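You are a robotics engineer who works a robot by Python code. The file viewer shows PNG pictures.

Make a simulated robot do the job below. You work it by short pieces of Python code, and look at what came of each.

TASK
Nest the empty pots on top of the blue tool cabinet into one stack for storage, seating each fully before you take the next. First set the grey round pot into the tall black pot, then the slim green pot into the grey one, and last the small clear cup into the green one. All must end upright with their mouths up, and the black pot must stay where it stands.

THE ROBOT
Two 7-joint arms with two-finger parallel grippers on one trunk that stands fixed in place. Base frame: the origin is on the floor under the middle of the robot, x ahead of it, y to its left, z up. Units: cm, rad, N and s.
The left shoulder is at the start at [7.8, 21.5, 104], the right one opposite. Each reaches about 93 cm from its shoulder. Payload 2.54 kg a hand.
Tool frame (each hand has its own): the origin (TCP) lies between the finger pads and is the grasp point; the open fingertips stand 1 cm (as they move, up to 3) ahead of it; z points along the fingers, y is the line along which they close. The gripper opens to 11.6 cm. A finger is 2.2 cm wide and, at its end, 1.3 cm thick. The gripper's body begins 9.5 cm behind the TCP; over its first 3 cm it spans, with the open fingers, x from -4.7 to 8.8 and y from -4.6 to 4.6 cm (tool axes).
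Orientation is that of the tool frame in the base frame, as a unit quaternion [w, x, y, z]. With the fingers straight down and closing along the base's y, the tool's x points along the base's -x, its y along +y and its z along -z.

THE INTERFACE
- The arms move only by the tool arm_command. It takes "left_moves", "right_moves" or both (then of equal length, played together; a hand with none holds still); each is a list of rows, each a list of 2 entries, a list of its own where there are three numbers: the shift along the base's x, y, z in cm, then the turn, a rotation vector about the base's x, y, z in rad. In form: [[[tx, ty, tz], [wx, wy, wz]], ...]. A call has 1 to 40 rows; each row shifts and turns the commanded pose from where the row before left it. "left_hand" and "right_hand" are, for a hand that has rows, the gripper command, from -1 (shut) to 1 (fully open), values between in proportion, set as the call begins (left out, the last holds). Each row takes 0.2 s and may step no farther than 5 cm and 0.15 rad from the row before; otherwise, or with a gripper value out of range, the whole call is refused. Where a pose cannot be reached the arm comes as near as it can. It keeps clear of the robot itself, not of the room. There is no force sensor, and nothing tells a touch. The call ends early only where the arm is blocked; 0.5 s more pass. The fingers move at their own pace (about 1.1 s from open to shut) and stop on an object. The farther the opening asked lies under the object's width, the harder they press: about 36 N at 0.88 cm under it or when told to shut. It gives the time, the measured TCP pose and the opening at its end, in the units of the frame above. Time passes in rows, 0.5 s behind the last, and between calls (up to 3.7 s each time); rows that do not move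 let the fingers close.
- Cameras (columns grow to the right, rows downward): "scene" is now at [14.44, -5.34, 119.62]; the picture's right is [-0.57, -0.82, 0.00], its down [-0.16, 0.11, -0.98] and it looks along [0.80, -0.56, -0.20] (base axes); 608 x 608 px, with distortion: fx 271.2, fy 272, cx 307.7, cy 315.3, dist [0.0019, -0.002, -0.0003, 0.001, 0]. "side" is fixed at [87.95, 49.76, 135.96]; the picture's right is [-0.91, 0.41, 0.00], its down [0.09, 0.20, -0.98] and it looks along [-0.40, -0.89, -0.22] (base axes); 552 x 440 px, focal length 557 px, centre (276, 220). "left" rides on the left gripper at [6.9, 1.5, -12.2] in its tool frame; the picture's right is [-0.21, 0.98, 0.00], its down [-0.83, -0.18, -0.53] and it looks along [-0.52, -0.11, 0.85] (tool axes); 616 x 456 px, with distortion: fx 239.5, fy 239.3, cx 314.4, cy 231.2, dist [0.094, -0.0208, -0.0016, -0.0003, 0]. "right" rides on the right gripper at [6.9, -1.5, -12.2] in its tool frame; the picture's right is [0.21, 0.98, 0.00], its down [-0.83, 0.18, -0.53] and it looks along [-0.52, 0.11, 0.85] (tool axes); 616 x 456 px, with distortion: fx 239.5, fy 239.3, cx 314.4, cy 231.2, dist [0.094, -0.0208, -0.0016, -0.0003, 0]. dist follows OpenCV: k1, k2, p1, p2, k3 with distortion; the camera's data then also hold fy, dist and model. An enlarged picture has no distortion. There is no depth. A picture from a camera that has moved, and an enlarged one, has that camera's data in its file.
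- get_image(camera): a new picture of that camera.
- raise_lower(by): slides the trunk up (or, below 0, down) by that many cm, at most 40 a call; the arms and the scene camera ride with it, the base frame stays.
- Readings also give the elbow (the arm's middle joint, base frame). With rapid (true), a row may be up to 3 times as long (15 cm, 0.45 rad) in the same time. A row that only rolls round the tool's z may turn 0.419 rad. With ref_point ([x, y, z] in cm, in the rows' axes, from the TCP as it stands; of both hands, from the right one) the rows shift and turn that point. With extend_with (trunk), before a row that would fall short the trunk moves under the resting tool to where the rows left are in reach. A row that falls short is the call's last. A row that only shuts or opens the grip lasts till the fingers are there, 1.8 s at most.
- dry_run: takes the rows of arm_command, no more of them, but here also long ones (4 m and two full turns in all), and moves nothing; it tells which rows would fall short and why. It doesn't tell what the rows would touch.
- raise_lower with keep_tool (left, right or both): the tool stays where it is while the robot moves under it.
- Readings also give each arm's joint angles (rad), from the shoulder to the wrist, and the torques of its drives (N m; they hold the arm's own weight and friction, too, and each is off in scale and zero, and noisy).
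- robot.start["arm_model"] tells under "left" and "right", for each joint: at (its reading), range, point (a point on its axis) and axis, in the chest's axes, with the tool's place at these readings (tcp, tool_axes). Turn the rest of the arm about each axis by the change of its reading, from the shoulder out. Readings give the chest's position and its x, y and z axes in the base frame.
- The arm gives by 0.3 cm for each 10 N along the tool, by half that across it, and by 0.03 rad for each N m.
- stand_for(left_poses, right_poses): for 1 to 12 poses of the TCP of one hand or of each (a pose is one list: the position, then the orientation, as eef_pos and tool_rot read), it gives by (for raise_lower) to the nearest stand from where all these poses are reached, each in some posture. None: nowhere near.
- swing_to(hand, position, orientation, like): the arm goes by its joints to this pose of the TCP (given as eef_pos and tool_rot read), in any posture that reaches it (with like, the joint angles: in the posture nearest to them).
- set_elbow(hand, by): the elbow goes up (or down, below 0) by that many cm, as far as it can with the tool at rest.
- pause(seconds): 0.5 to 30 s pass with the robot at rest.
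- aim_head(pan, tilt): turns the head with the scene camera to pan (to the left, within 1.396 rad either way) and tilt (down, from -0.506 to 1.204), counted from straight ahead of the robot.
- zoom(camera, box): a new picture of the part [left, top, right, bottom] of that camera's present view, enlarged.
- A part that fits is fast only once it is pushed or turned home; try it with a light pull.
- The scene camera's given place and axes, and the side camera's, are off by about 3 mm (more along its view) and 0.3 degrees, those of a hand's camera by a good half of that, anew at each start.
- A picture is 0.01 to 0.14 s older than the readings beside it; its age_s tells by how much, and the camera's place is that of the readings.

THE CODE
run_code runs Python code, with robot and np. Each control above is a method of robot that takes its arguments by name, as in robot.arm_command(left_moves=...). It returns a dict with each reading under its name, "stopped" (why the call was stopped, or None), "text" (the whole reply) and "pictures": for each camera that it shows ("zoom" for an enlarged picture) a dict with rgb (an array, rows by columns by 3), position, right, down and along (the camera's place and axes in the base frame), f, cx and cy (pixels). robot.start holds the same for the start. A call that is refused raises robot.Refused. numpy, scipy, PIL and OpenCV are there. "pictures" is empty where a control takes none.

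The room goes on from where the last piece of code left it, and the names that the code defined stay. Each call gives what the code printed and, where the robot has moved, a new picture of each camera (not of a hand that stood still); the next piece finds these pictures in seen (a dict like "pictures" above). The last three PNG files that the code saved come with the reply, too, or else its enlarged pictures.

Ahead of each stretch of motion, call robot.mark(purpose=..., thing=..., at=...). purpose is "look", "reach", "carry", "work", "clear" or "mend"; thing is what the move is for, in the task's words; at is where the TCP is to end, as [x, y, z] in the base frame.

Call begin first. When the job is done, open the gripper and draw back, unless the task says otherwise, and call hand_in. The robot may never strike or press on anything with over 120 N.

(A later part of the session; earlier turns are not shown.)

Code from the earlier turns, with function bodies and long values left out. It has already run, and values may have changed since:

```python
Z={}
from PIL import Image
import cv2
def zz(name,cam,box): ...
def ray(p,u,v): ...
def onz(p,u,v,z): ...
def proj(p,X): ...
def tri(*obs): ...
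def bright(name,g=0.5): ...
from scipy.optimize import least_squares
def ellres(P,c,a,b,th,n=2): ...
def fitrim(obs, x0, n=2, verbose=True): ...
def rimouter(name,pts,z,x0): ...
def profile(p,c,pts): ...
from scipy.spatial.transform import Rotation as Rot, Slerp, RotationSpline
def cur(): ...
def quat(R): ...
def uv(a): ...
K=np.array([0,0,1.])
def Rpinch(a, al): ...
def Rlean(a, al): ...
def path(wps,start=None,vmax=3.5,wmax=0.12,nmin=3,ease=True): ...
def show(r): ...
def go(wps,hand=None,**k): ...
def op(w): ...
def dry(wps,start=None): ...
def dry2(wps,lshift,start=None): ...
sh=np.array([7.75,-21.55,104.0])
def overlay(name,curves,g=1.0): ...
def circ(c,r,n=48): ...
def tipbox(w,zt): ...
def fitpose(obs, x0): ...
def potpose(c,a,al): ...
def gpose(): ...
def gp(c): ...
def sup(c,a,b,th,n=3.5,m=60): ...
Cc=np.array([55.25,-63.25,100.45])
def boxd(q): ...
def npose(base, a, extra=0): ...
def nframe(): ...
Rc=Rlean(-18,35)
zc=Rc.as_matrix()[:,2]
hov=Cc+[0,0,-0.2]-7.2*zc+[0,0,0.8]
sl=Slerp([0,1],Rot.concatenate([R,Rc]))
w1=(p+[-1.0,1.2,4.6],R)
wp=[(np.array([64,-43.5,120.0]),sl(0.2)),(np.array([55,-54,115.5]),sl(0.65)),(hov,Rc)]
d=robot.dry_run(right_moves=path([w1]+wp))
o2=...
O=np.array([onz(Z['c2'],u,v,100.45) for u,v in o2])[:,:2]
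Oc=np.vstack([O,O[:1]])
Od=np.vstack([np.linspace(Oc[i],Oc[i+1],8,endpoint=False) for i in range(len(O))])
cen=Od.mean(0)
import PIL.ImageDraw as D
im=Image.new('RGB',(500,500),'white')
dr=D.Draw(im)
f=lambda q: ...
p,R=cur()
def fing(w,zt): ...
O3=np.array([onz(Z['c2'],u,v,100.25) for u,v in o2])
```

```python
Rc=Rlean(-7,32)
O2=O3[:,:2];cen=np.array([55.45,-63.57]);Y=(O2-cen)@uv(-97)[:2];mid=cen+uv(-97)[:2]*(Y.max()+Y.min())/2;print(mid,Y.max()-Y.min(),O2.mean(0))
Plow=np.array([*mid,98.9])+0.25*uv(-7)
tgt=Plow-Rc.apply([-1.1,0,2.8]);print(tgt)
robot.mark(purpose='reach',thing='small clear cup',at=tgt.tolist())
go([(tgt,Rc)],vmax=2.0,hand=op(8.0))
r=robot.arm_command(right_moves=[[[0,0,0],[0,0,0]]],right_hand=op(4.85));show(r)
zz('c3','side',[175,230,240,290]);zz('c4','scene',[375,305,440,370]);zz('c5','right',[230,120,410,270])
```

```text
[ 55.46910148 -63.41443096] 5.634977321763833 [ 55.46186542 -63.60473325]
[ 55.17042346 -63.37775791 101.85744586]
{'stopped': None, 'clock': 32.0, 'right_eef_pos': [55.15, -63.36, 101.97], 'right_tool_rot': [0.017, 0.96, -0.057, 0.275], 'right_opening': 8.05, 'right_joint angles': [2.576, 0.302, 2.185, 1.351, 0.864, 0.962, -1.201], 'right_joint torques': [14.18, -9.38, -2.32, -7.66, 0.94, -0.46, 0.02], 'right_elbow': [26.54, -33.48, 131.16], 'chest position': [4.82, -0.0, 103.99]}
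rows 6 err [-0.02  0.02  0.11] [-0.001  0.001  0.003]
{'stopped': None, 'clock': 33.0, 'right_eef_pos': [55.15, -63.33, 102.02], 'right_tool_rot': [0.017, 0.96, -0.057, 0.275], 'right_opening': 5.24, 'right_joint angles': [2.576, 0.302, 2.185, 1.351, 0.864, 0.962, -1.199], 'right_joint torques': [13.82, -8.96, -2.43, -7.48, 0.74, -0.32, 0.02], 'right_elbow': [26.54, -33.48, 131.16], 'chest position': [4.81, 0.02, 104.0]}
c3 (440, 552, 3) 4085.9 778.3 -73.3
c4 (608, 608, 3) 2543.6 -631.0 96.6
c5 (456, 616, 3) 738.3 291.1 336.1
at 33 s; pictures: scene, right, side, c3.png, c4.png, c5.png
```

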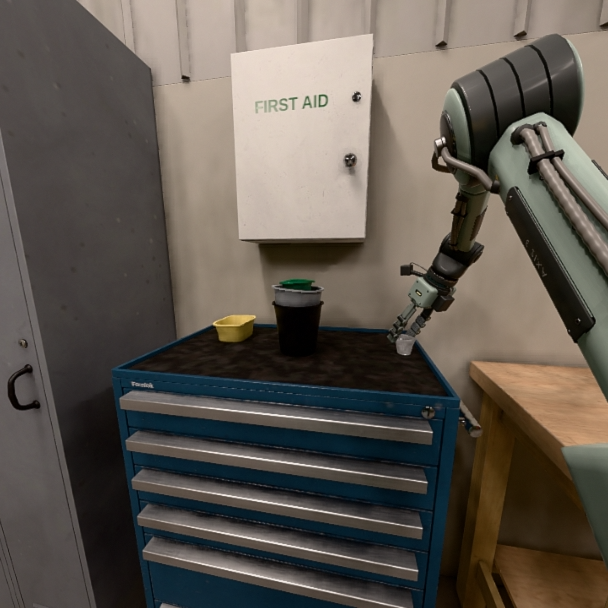

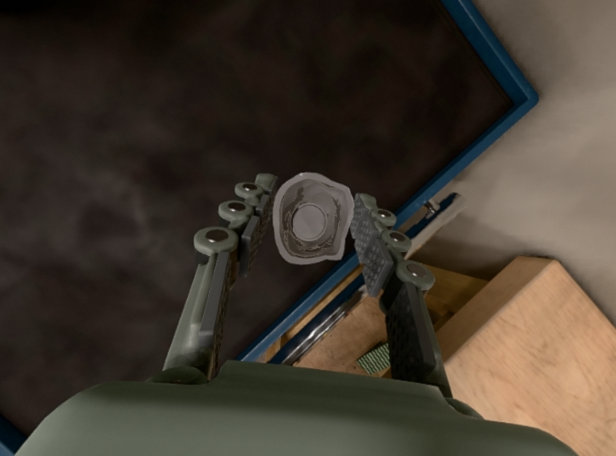

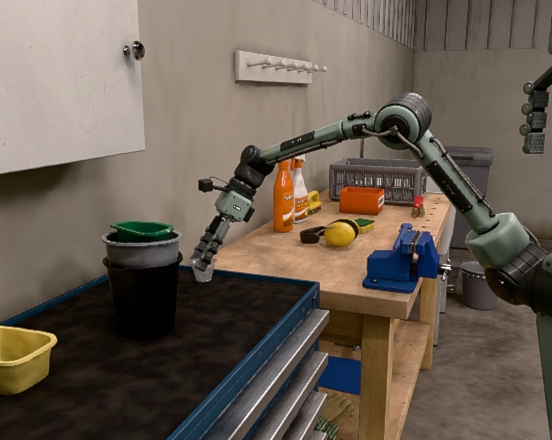

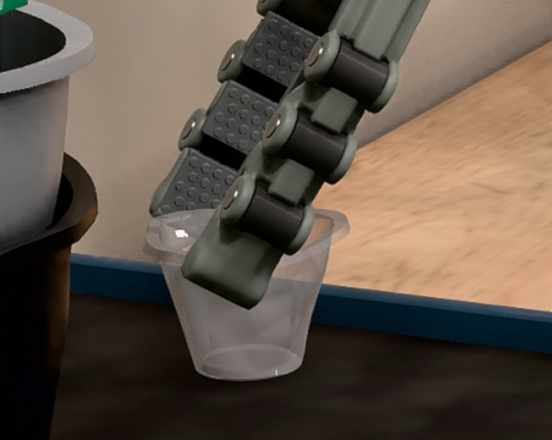

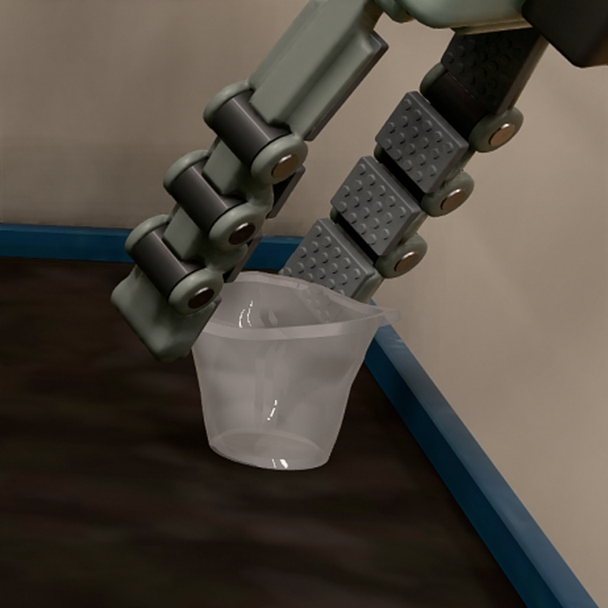

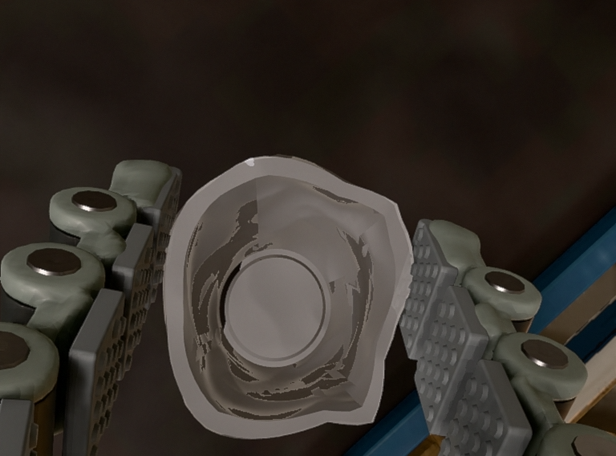

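```python
pts=[(202,370),(208,300),(224,205),(240,140),(262,106),(280,103),(330,115),(368,126),(382,155),(380,215),(368,295),(353,360),(338,388),(318,405),(270,403),(228,396)]
for z in (114.2,114.4):
    Q=np.array([onz(Z['a'],u,v,z) for u,v in pts]);xx=least_squares(lambda x:ellres(Q,x[:2],x[2],x[3],x[4],3.5),[72,-42,4.9,2.6,-1.0]).x;print(z,xx.round(2),np.degrees(xx[4]))
Nm=np.array([xx[0],xx[1],114.35]);ang=float(np.degrees(xx[4]))
p,R=cur();Rc0=R
o5=[(163,290),(168,240),(185,205),(215,175),(250,157),(290,157),(325,170),(360,188),(397,203),(412,250),(405,300),(392,345),(384,365),(376,422),(330,420),(290,432),(250,438),(215,432),(190,412),(170,360)]
O5=np.array([onz(Z['c5'],u,v,100.25) for u,v in o5]);X=O5@uv(-7);Y=O5@uv(-97);cc5=(X.max()+X.min())/2*uv(-7)+(Y.max()+Y.min())/2*uv(-97)+100.25*K
print(cc5,np.ptp(X),np.ptp(Y),onz(Z['c5'],277,309,96.0))
Cin=R.inv().apply(cc5-p);Cn=R.inv().apply(K)
def cpose(rim,a,extra=0):
    R=Rot.from_rotvec(-np.radians(extra)*uv(a+90))*Rot.from_rotvec(K*np.radians(a+7))*Rc0
    return (np.array(rim)-R.apply(Cin),R)
wp=[cpose([55.0,-62.3,105.5],-9),cpose([57.5,-54,116.5],-25,2),cpose([64.5,-46,120.3],-44,5),cpose(Nm+[-0.3,0.4,5.6],ang,6)]
print([(p.round(1),round(float(np.linalg.norm(p-23.5*R.as_matrix()[:,2]-sh)),1),round(boxd(p+R.apply([10,-3,-9.5])),1)) for p,R in wp])
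fin=cpose(Nm+[0,0,1.3],ang);print(np.linalg.norm(fin[0]-23.5*fin[1].as_matrix()[:,2]-sh))
d=robot.dry_run(right_moves=path(wp+[fin],vmax=3.0));print(d['text'])
```

```text
114.2 [ 71.87 -41.9    4.94   2.62  -1.02] -58.17926451430022
114.4 [ 71.87 -41.87   4.87   2.58  -1.02] -58.17926050199573
[ 55.42824737 -63.3743863  100.25      ] 6.013106544158731 5.207751281158629 [ 55.34859941 -63.65991135  96.        ]
[(array([ 54.7, -62.2, 107.3]), 57.0, 7.2), (array([ 57.2, -53.8, 118.3]), 57.1, 10.5), (array([ 64.2, -45.7, 122. ]), 60.8, 10.5), (array([ 71.3, -41.1, 121.7]), 67.0, 8.0)]
67.07151303446871
every row is in reach
at 33 s; pictures: scene, side
```

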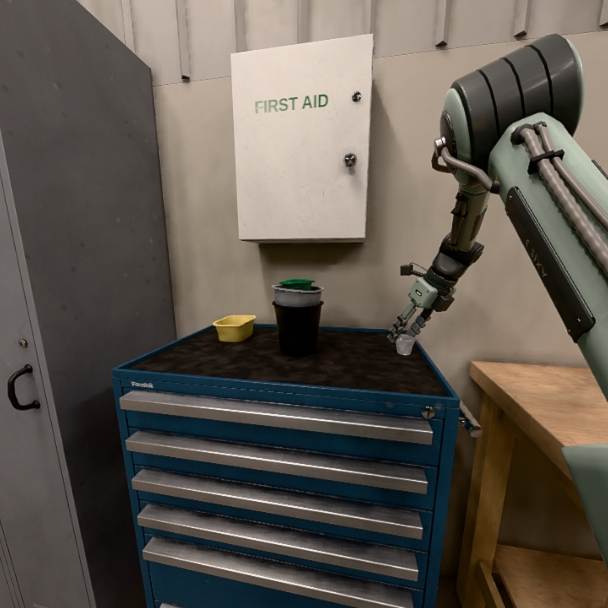

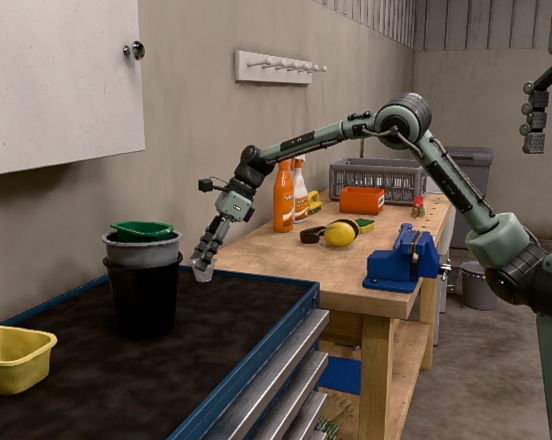

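```python
zz('c5','right',[255,160,375,275]);overlay('c5',[(O3,(255,0,0))],0.8)
zz('c4','scene',[385,322,425,362]);overlay('c4',[(O3,(255,0,0))],0.8)
Image.fromarray(Z['c2']['rgb']).save('c2.png')
```

```text
c5 (456, 616, 3) 954.5 305.5 281.3
c4 (608, 608, 3) 4123.3 -1173.2 -100.6
at 33 s; pictures: c5.png, c4.png, c2.png
```

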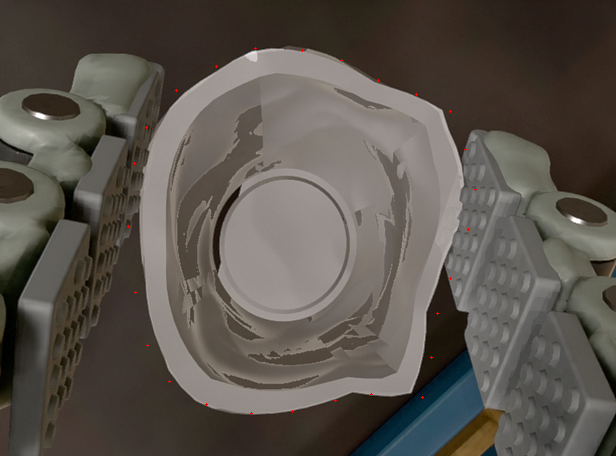

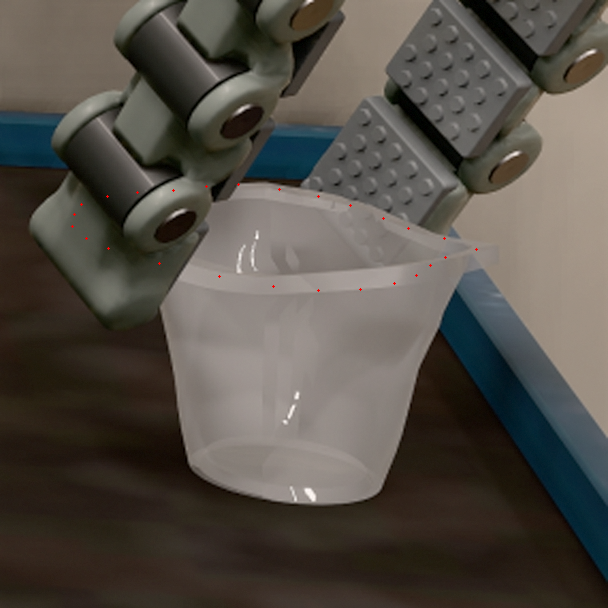

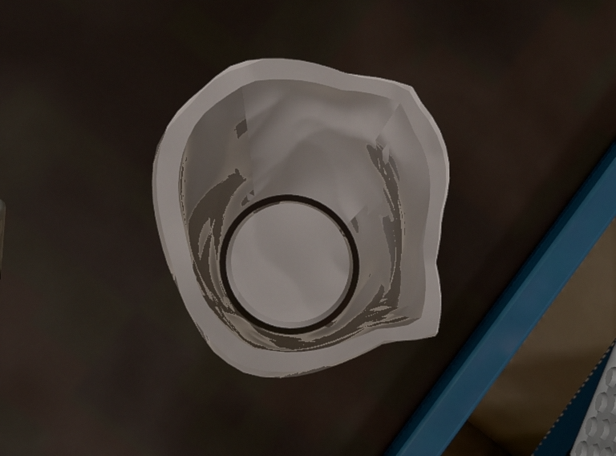

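```python
robot.mark(purpose='carry',thing='small clear cup',at=fin[0].tolist())
go(wp,vmax=3.0)
def cframe():
    p,R=cur();return p+R.apply(Cin),R.apply(Cn)
c,n=cframe();print(c,n)
zz('c5','right',[215,120,405,300]);zz('b','side',[95,170,195,260]);zz('c','scene',[268,243,328,303])
for k in ['c5','b','c']: overlay(k,[(sup(Nm,4.87,2.6,np.radians(ang)),(255,0,0)),(np.array([c,c-4.25*n]),(255,255,0))],0.8)
```

```text
{'stopped': None, 'clock': 36.6, 'right_eef_pos': [71.4, -41.04, 121.56], 'right_tool_rot': [0.159, 0.827, -0.458, 0.284], 'right_opening': 5.24, 'right_joint angles': [2.206, -0.18, 1.787, 0.602, 0.789, 1.454, 0.494], 'right_joint torques': [21.74, -1.1, -4.88, -3.37, -0.3, -1.03, 0.0], 'right_elbow': [35.91, -17.2, 124.36], 'chest position': [4.83, 0.02, 103.99]}
rows 16 err [ 0.07  0.03 -0.12] [-0.001  0.001 -0.   ]
[ 71.63509112 -41.44223407 119.82932624] [-0.05427271  0.08979976  0.99448   ]
c5 (456, 616, 3) 615.0 318.7 279.9
b (440, 552, 3) 2723.9 916.4 244.4
c (608, 608, 3) 2746.9 402.4 731.1
at 37 s; pictures: scene, right, side, c5.png, b.png, c.png
```

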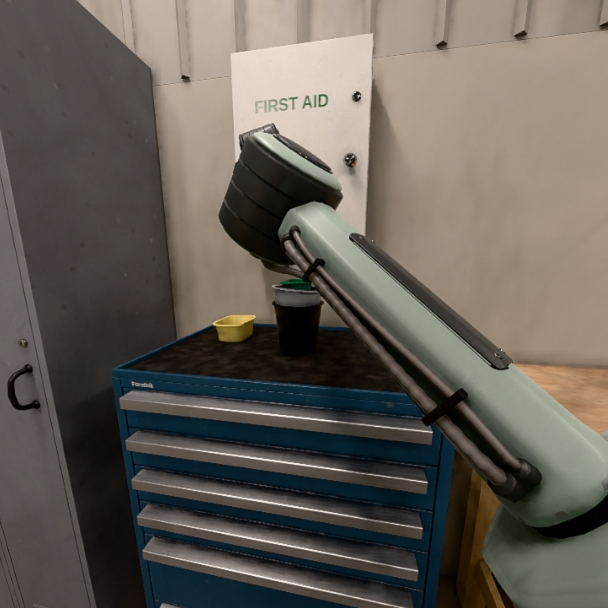

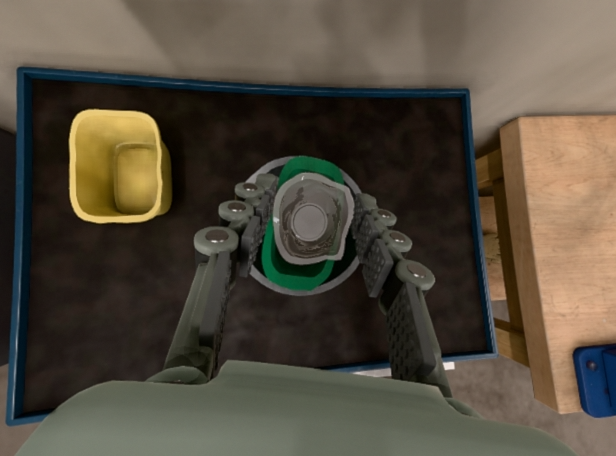

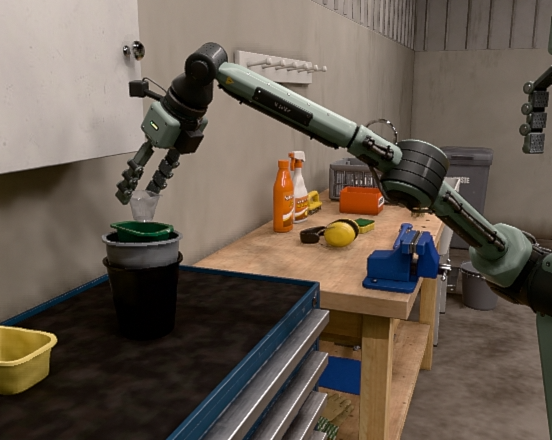

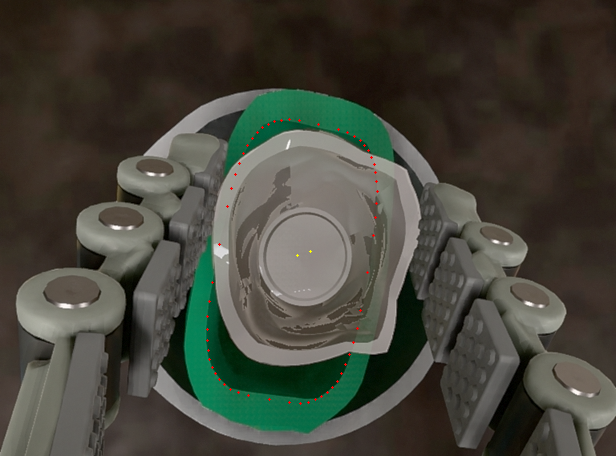

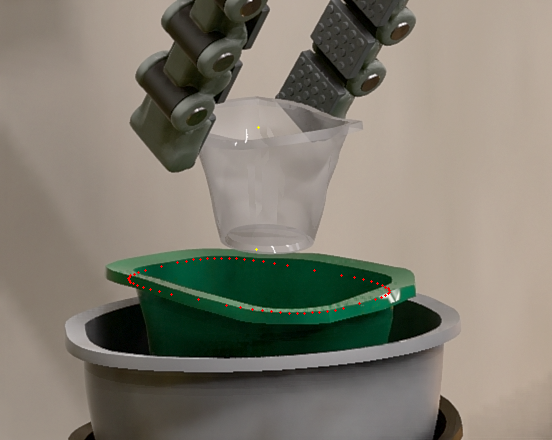

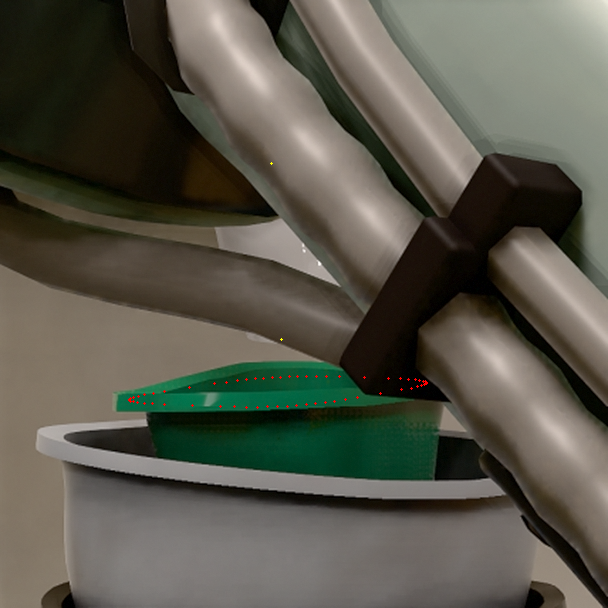

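```python
cx_=Nm+0.06*uv(32)
go([cpose(cx_+[-0.1,0.1,3.3],ang,2),cpose(cx_+[0,0,1.3],ang,0)],vmax=1.4)
c,n=cframe();print(c,n);p,R=cur();print('low corner',p+R.apply([-1.1,0,2.8]))
zz('c5','right',[215,120,405,300]);zz('b','side',[95,190,195,280]);zz('c','scene',[265,255,330,320])
```

```text
{'stopped': None, 'clock': 38.1, 'right_eef_pos': [71.86, -41.62, 117.31], 'right_tool_rot': [0.136, 0.841, -0.464, 0.241], 'right_opening': 5.24, 'right_joint angles': [2.168, -0.143, 1.819, 0.595, 0.82, 1.482, 0.49], 'right_joint torques': [21.1, -0.9, -4.69, -3.57, -0.29, -0.74, 0.03], 'right_elbow': [36.95, -18.65, 122.97], 'chest position': [4.81, 0.02, 104.0]}
rows 6 err [ 0.08 -0.02 -0.11] [-0.005  0.002  0.002]
[ 71.99748841 -41.87227235 115.54089081] [0.00166915 0.00452229 0.99998838]
low corner [ 72.14423166 -42.10074111 114.3539722 ]
c5 (456, 616, 3) 615.0 318.7 279.9
b (440, 552, 3) 2723.9 916.4 146.7
c (608, 608, 3) 2537.0 399.2 563.0
at 38 s; pictures: scene, right, side, c5.png, b.png, c.png
```

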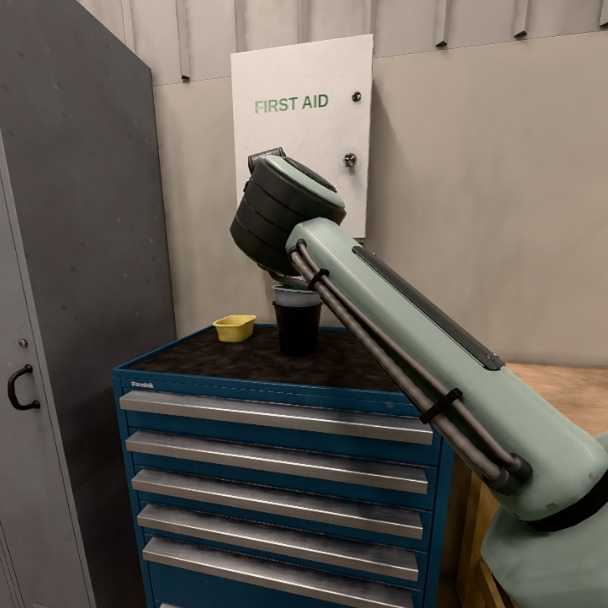

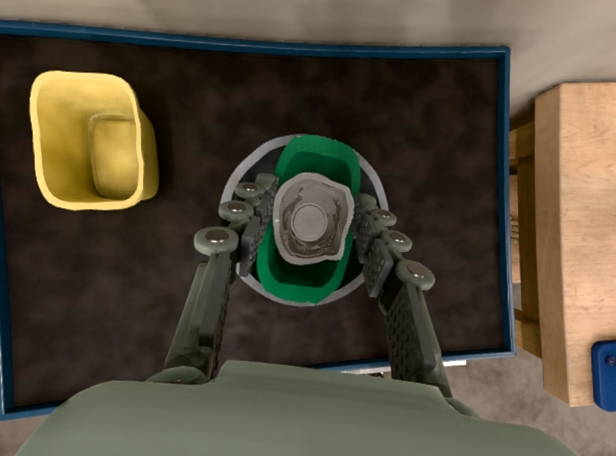

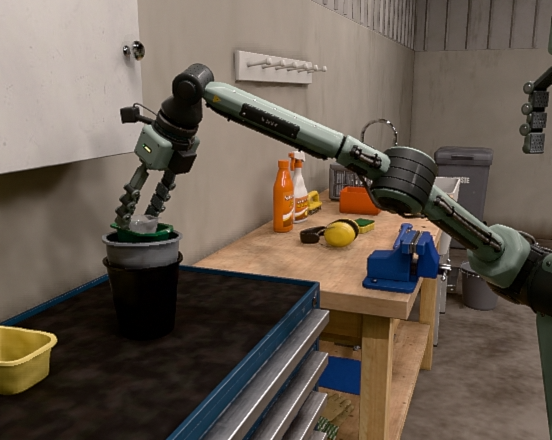

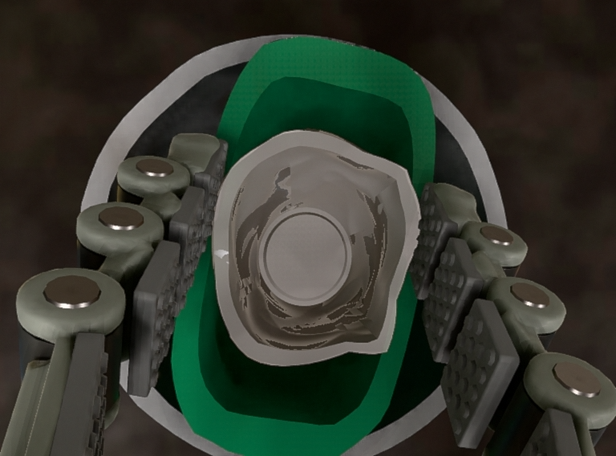

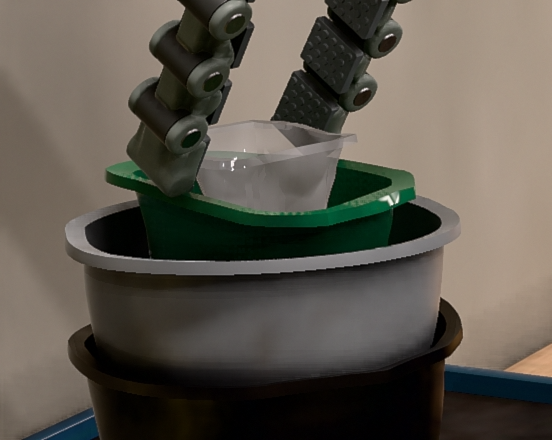

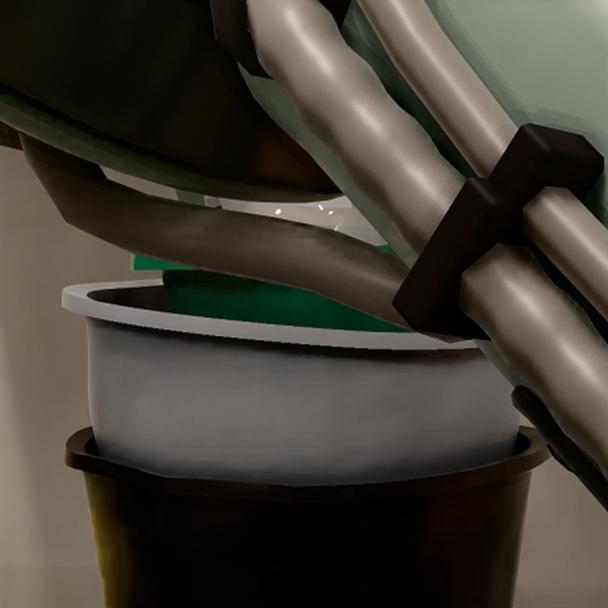

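```python
p,R=cur()
robot.mark(purpose='clear',thing='small clear cup',at=p.tolist())
r=robot.arm_command(right_moves=[[[0,0,0],[0,0,0]]],right_hand=op(7.4));show(r)
zz('c5','right',[215,120,405,300]);zz('b','side',[95,190,195,280]);zz('c','scene',[265,255,330,320])
```

```text
{'stopped': None, 'clock': 38.9, 'right_eef_pos': [71.85, -41.62, 117.31], 'right_tool_rot': [0.137, 0.841, -0.465, 0.241], 'right_opening': 7.36, 'right_joint angles': [2.168, -0.143, 1.819, 0.597, 0.82, 1.482, 0.49], 'right_joint torques': [21.17, -0.92, -5.1, -3.86, -0.34, -0.85, 0.03], 'right_elbow': [36.86, -18.67, 123.15], 'chest position': [4.82, 0.01, 103.99]}
c5 (456, 616, 3) 615.0 318.7 279.9
b (440, 552, 3) 2723.9 916.4 146.7
c (608, 608, 3) 2537.0 399.2 563.0
at 39 s; pictures: scene, right, side, c5.png, b.png, c.png
```

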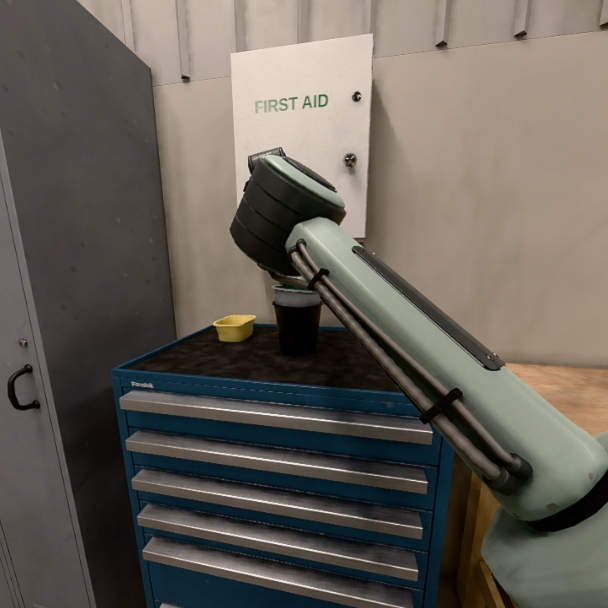

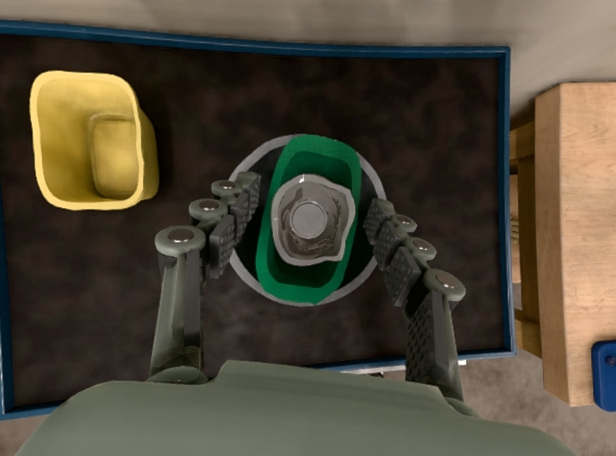

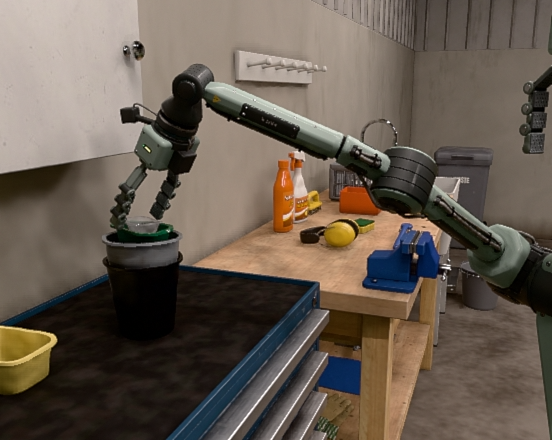

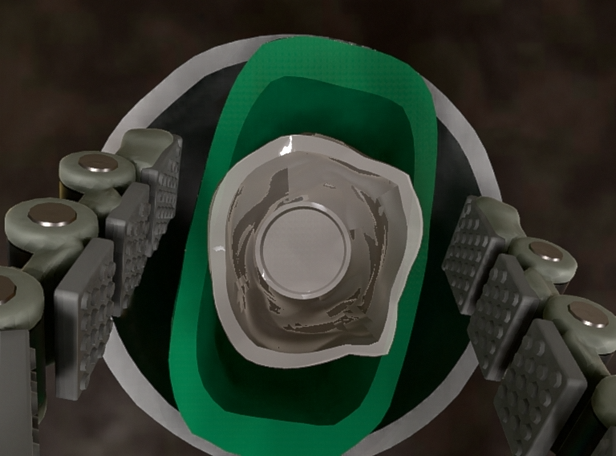

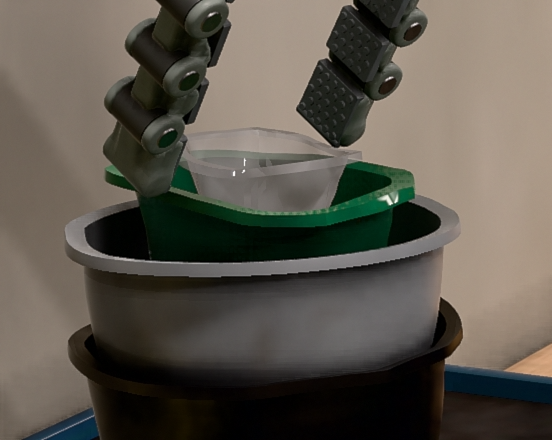

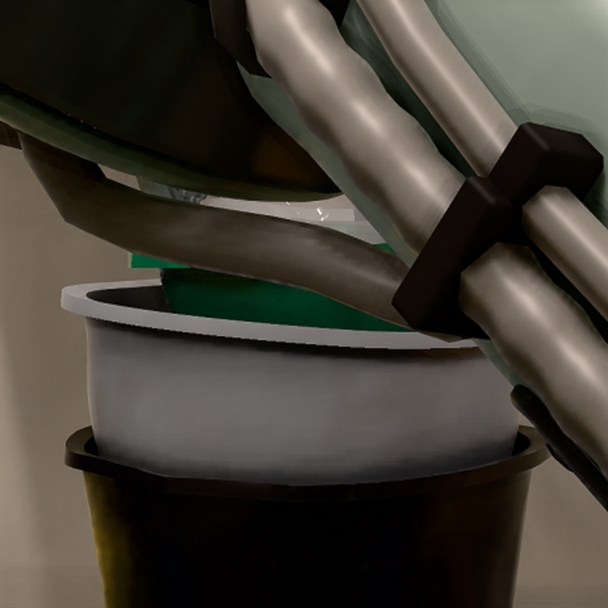

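```python
from scipy.optimize import least_squares
# rigid cup model from the top view while it stood upright
base0=onz(Z['c2'],290,264,96.0);M0=np.vstack([O3,base0])-base0
Mo=np.vstack([O3,O3[:1]])-base0;Md=np.vstack([np.linspace(Mo[i],Mo[i+1],6,endpoint=False) for i in range(len(O3))])
top=[(208,250),(212,195),(232,163),(265,142),(295,134),(330,141),(365,157),(409,178),(422,215),(415,255),(400,300),(389,354),(345,356),(310,365),(270,366),(240,352),(218,310)]
sid=[(255,128),(362,153)]
def f(x):
    R=Rot.from_rotvec([x[3],x[4],0])*Rot.from_rotvec([0,0,x[5]]);T=lambda P:x[:3]+R.apply(P)
    q=proj(Z['c5'],T(Md));A=q;Dv=np.roll(q,-1,0)-A;out=[]
    for w in top:
        k=np.clip(((w-A)*Dv).sum(1)/((Dv*Dv).sum(1)+1e-12),0,1);out.append(np.linalg.norm(A+k[:,None]*Dv-w,axis=1).min()/40)
    out+=list((proj(Z['c5'],T(M0[[9,16,-1]]))-[(409,178),(389,354),(303,250)]).ravel()/40*2)
    out+=list((proj(Z['b'],T(M0[[9,16]])+[-0.2,0,0.2])-sid).ravel()/29)
    return np.array(out)
r=least_squares(f,[71.9,-42,111,0,0,np.radians(-51)]);print(r.x[:3].round(2),np.degrees(r.x[3:]).round(1),np.sqrt((r.fun**2).mean()))
xg=fitpose([(Z['b'],[(84,230),(100,217),(130,208),(420,205),(442,220),(420,237),(370,250),(290,260),(210,262),(140,256),(100,245)],5.98,0,1),(Z['c'],[(86,293),(120,286),(160,284),(120,303),(200,317),(300,329),(400,335)],5.98,0,1)],[71.8,-42.2,112.9,0,0])
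```

```text
[ 72.04 -42.18 111.17] [ -2.4  -3.9 -50.8] 0.04801711283926107
[ 71.58 -42.4  112.85] [ 2.6 -1.8] rms 0.054
at 39 s; pictures: none, as the robot has not moved
```

```python
p,R=cur()
end=np.array([55.0,-45.0,123.0])
wp=[(p+[-1.8,1.2,3.8],R),(end,R)]
d=robot.dry_run(right_moves=path(wp,vmax=3.0));print(d['text'])
robot.mark(purpose='clear',thing='small clear cup',at=end.tolist())
go(wp,hand=1,vmax=3.0)
zz('b','side',[80,200,220,345]);zz('c','scene',[250,265,345,360]);zz('a','right',[20,20,300,260])
for k in 'bc': overlay(k,[(circ([72,-41.8,96.2],4.6),(255,0,0))],0.7)
```

```text
every row is in reach
{'stopped': None, 'clock': 41.2, 'right_eef_pos': [55.0, -45.06, 123.19], 'right_tool_rot': [0.134, 0.84, -0.467, 0.241], 'right_opening': 11.62, 'right_joint angles': [2.482, -0.384, 1.812, 1.272, 0.745, 1.372, 0.08], 'right_joint torques': [15.04, -0.11, -6.77, -5.96, -0.02, -0.83, 0.1], 'right_elbow': [28.29, -10.16, 129.83], 'chest position': [4.82, -0.0, 104.0]}
rows 9 err [ 0.   -0.06  0.19] [ 0.006 -0.004 -0.003]
b (440, 552, 3) 1690.7 658.3 60.7
c (608, 608, 3) 1734.8 369.3 321.7
a (456, 616, 3) 477.9 585.4 398.0
at 41 s; pictures: scene, right, side, a.png, b.png, c.png
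```

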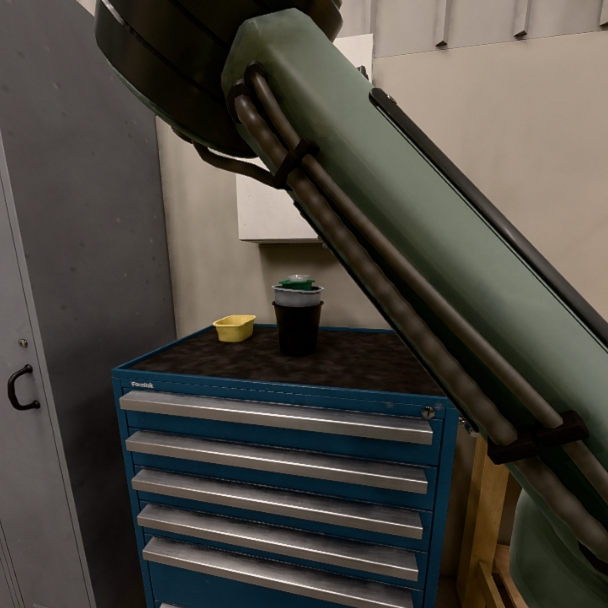

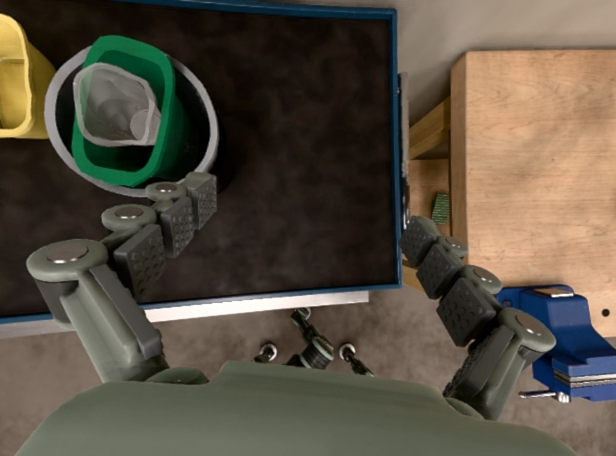

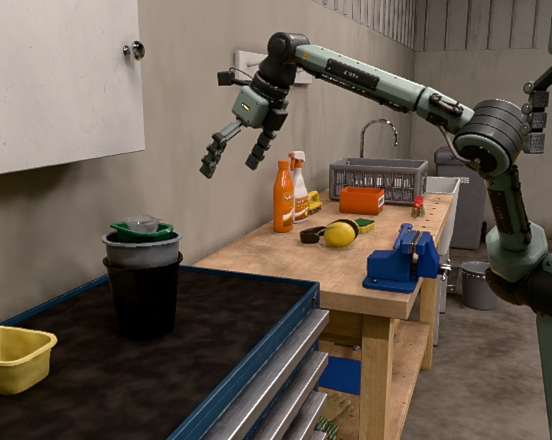

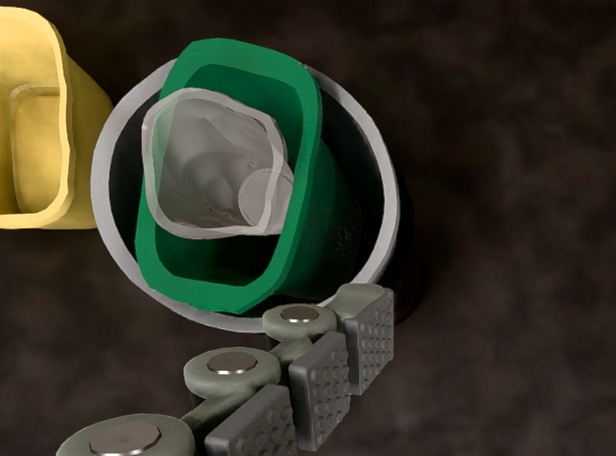

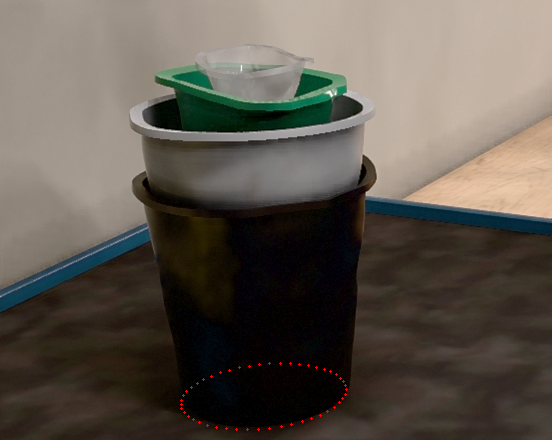

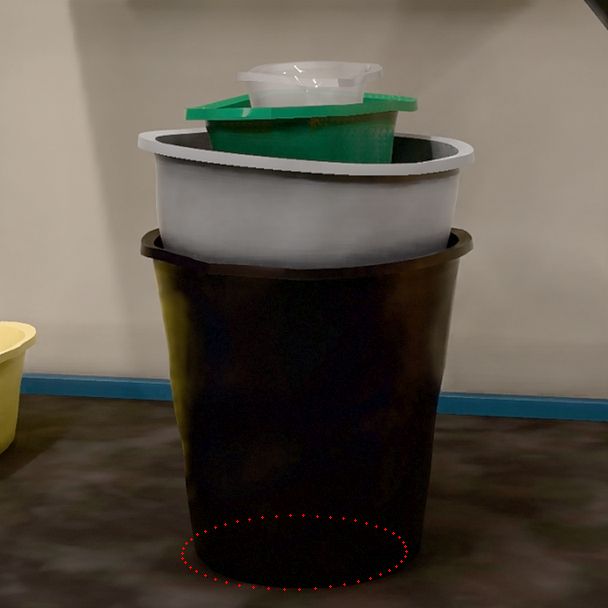

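```python
before=Z['c']['rgb'].astype(float)
robot.pause(seconds=2)
zz('c','scene',[250,265,345,360]);zz('b','side',[80,200,220,345])
g=lambda a:cv2.GaussianBlur(a.mean(2).astype(np.float32),(0,0),1.5)
for nm,box in [('cup',(50,112,225,395)),('grey',(110,200,125,485)),('black',(215,300,125,485))]:
    print(nm,cv2.phaseCorrelate(g(before)[box[0]:box[1],box[2]:box[3]].copy(),g(Z['c']['rgb'].astype(float))[box[0]:box[1],box[2]:box[3]].copy()))
```

```text
c (608, 608, 3) 1734.8 369.3 321.7
b (440, 552, 3) 1690.7 658.3 60.7
cup ((0.15581442709047622, -0.08175944141462566), 0.9562183613371518)
grey ((0.4214164855358149, -0.12117401116132953), 0.9502446428934733)
black ((0.3131255731976239, -0.1560768421438823), 0.9743957812697799)
at 43 s; pictures: scene, side, c.png, b.png
```

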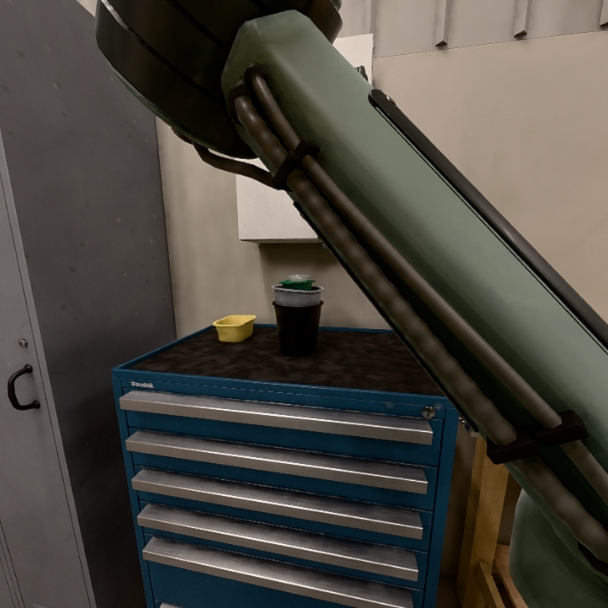

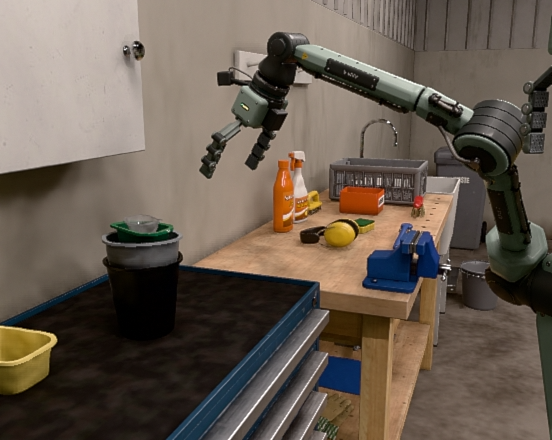

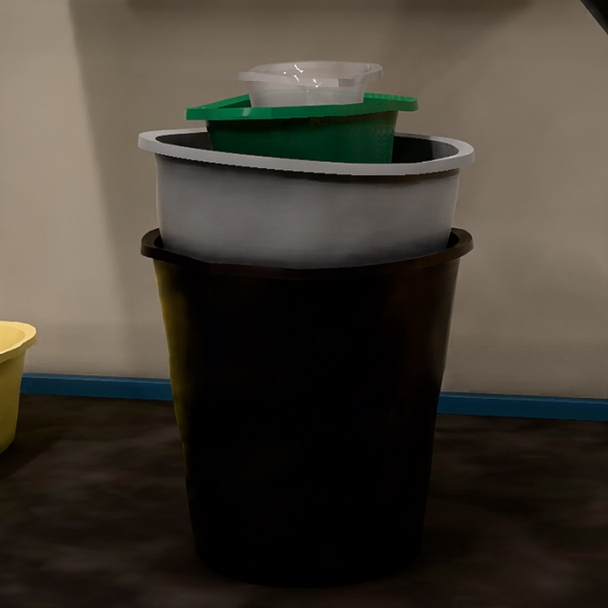

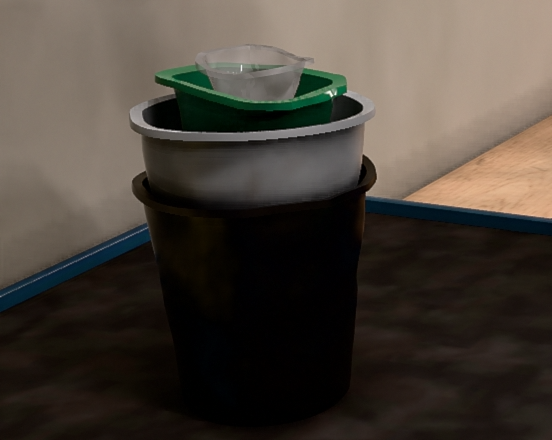

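Request:
hand_in()

```text
Handed in.
```

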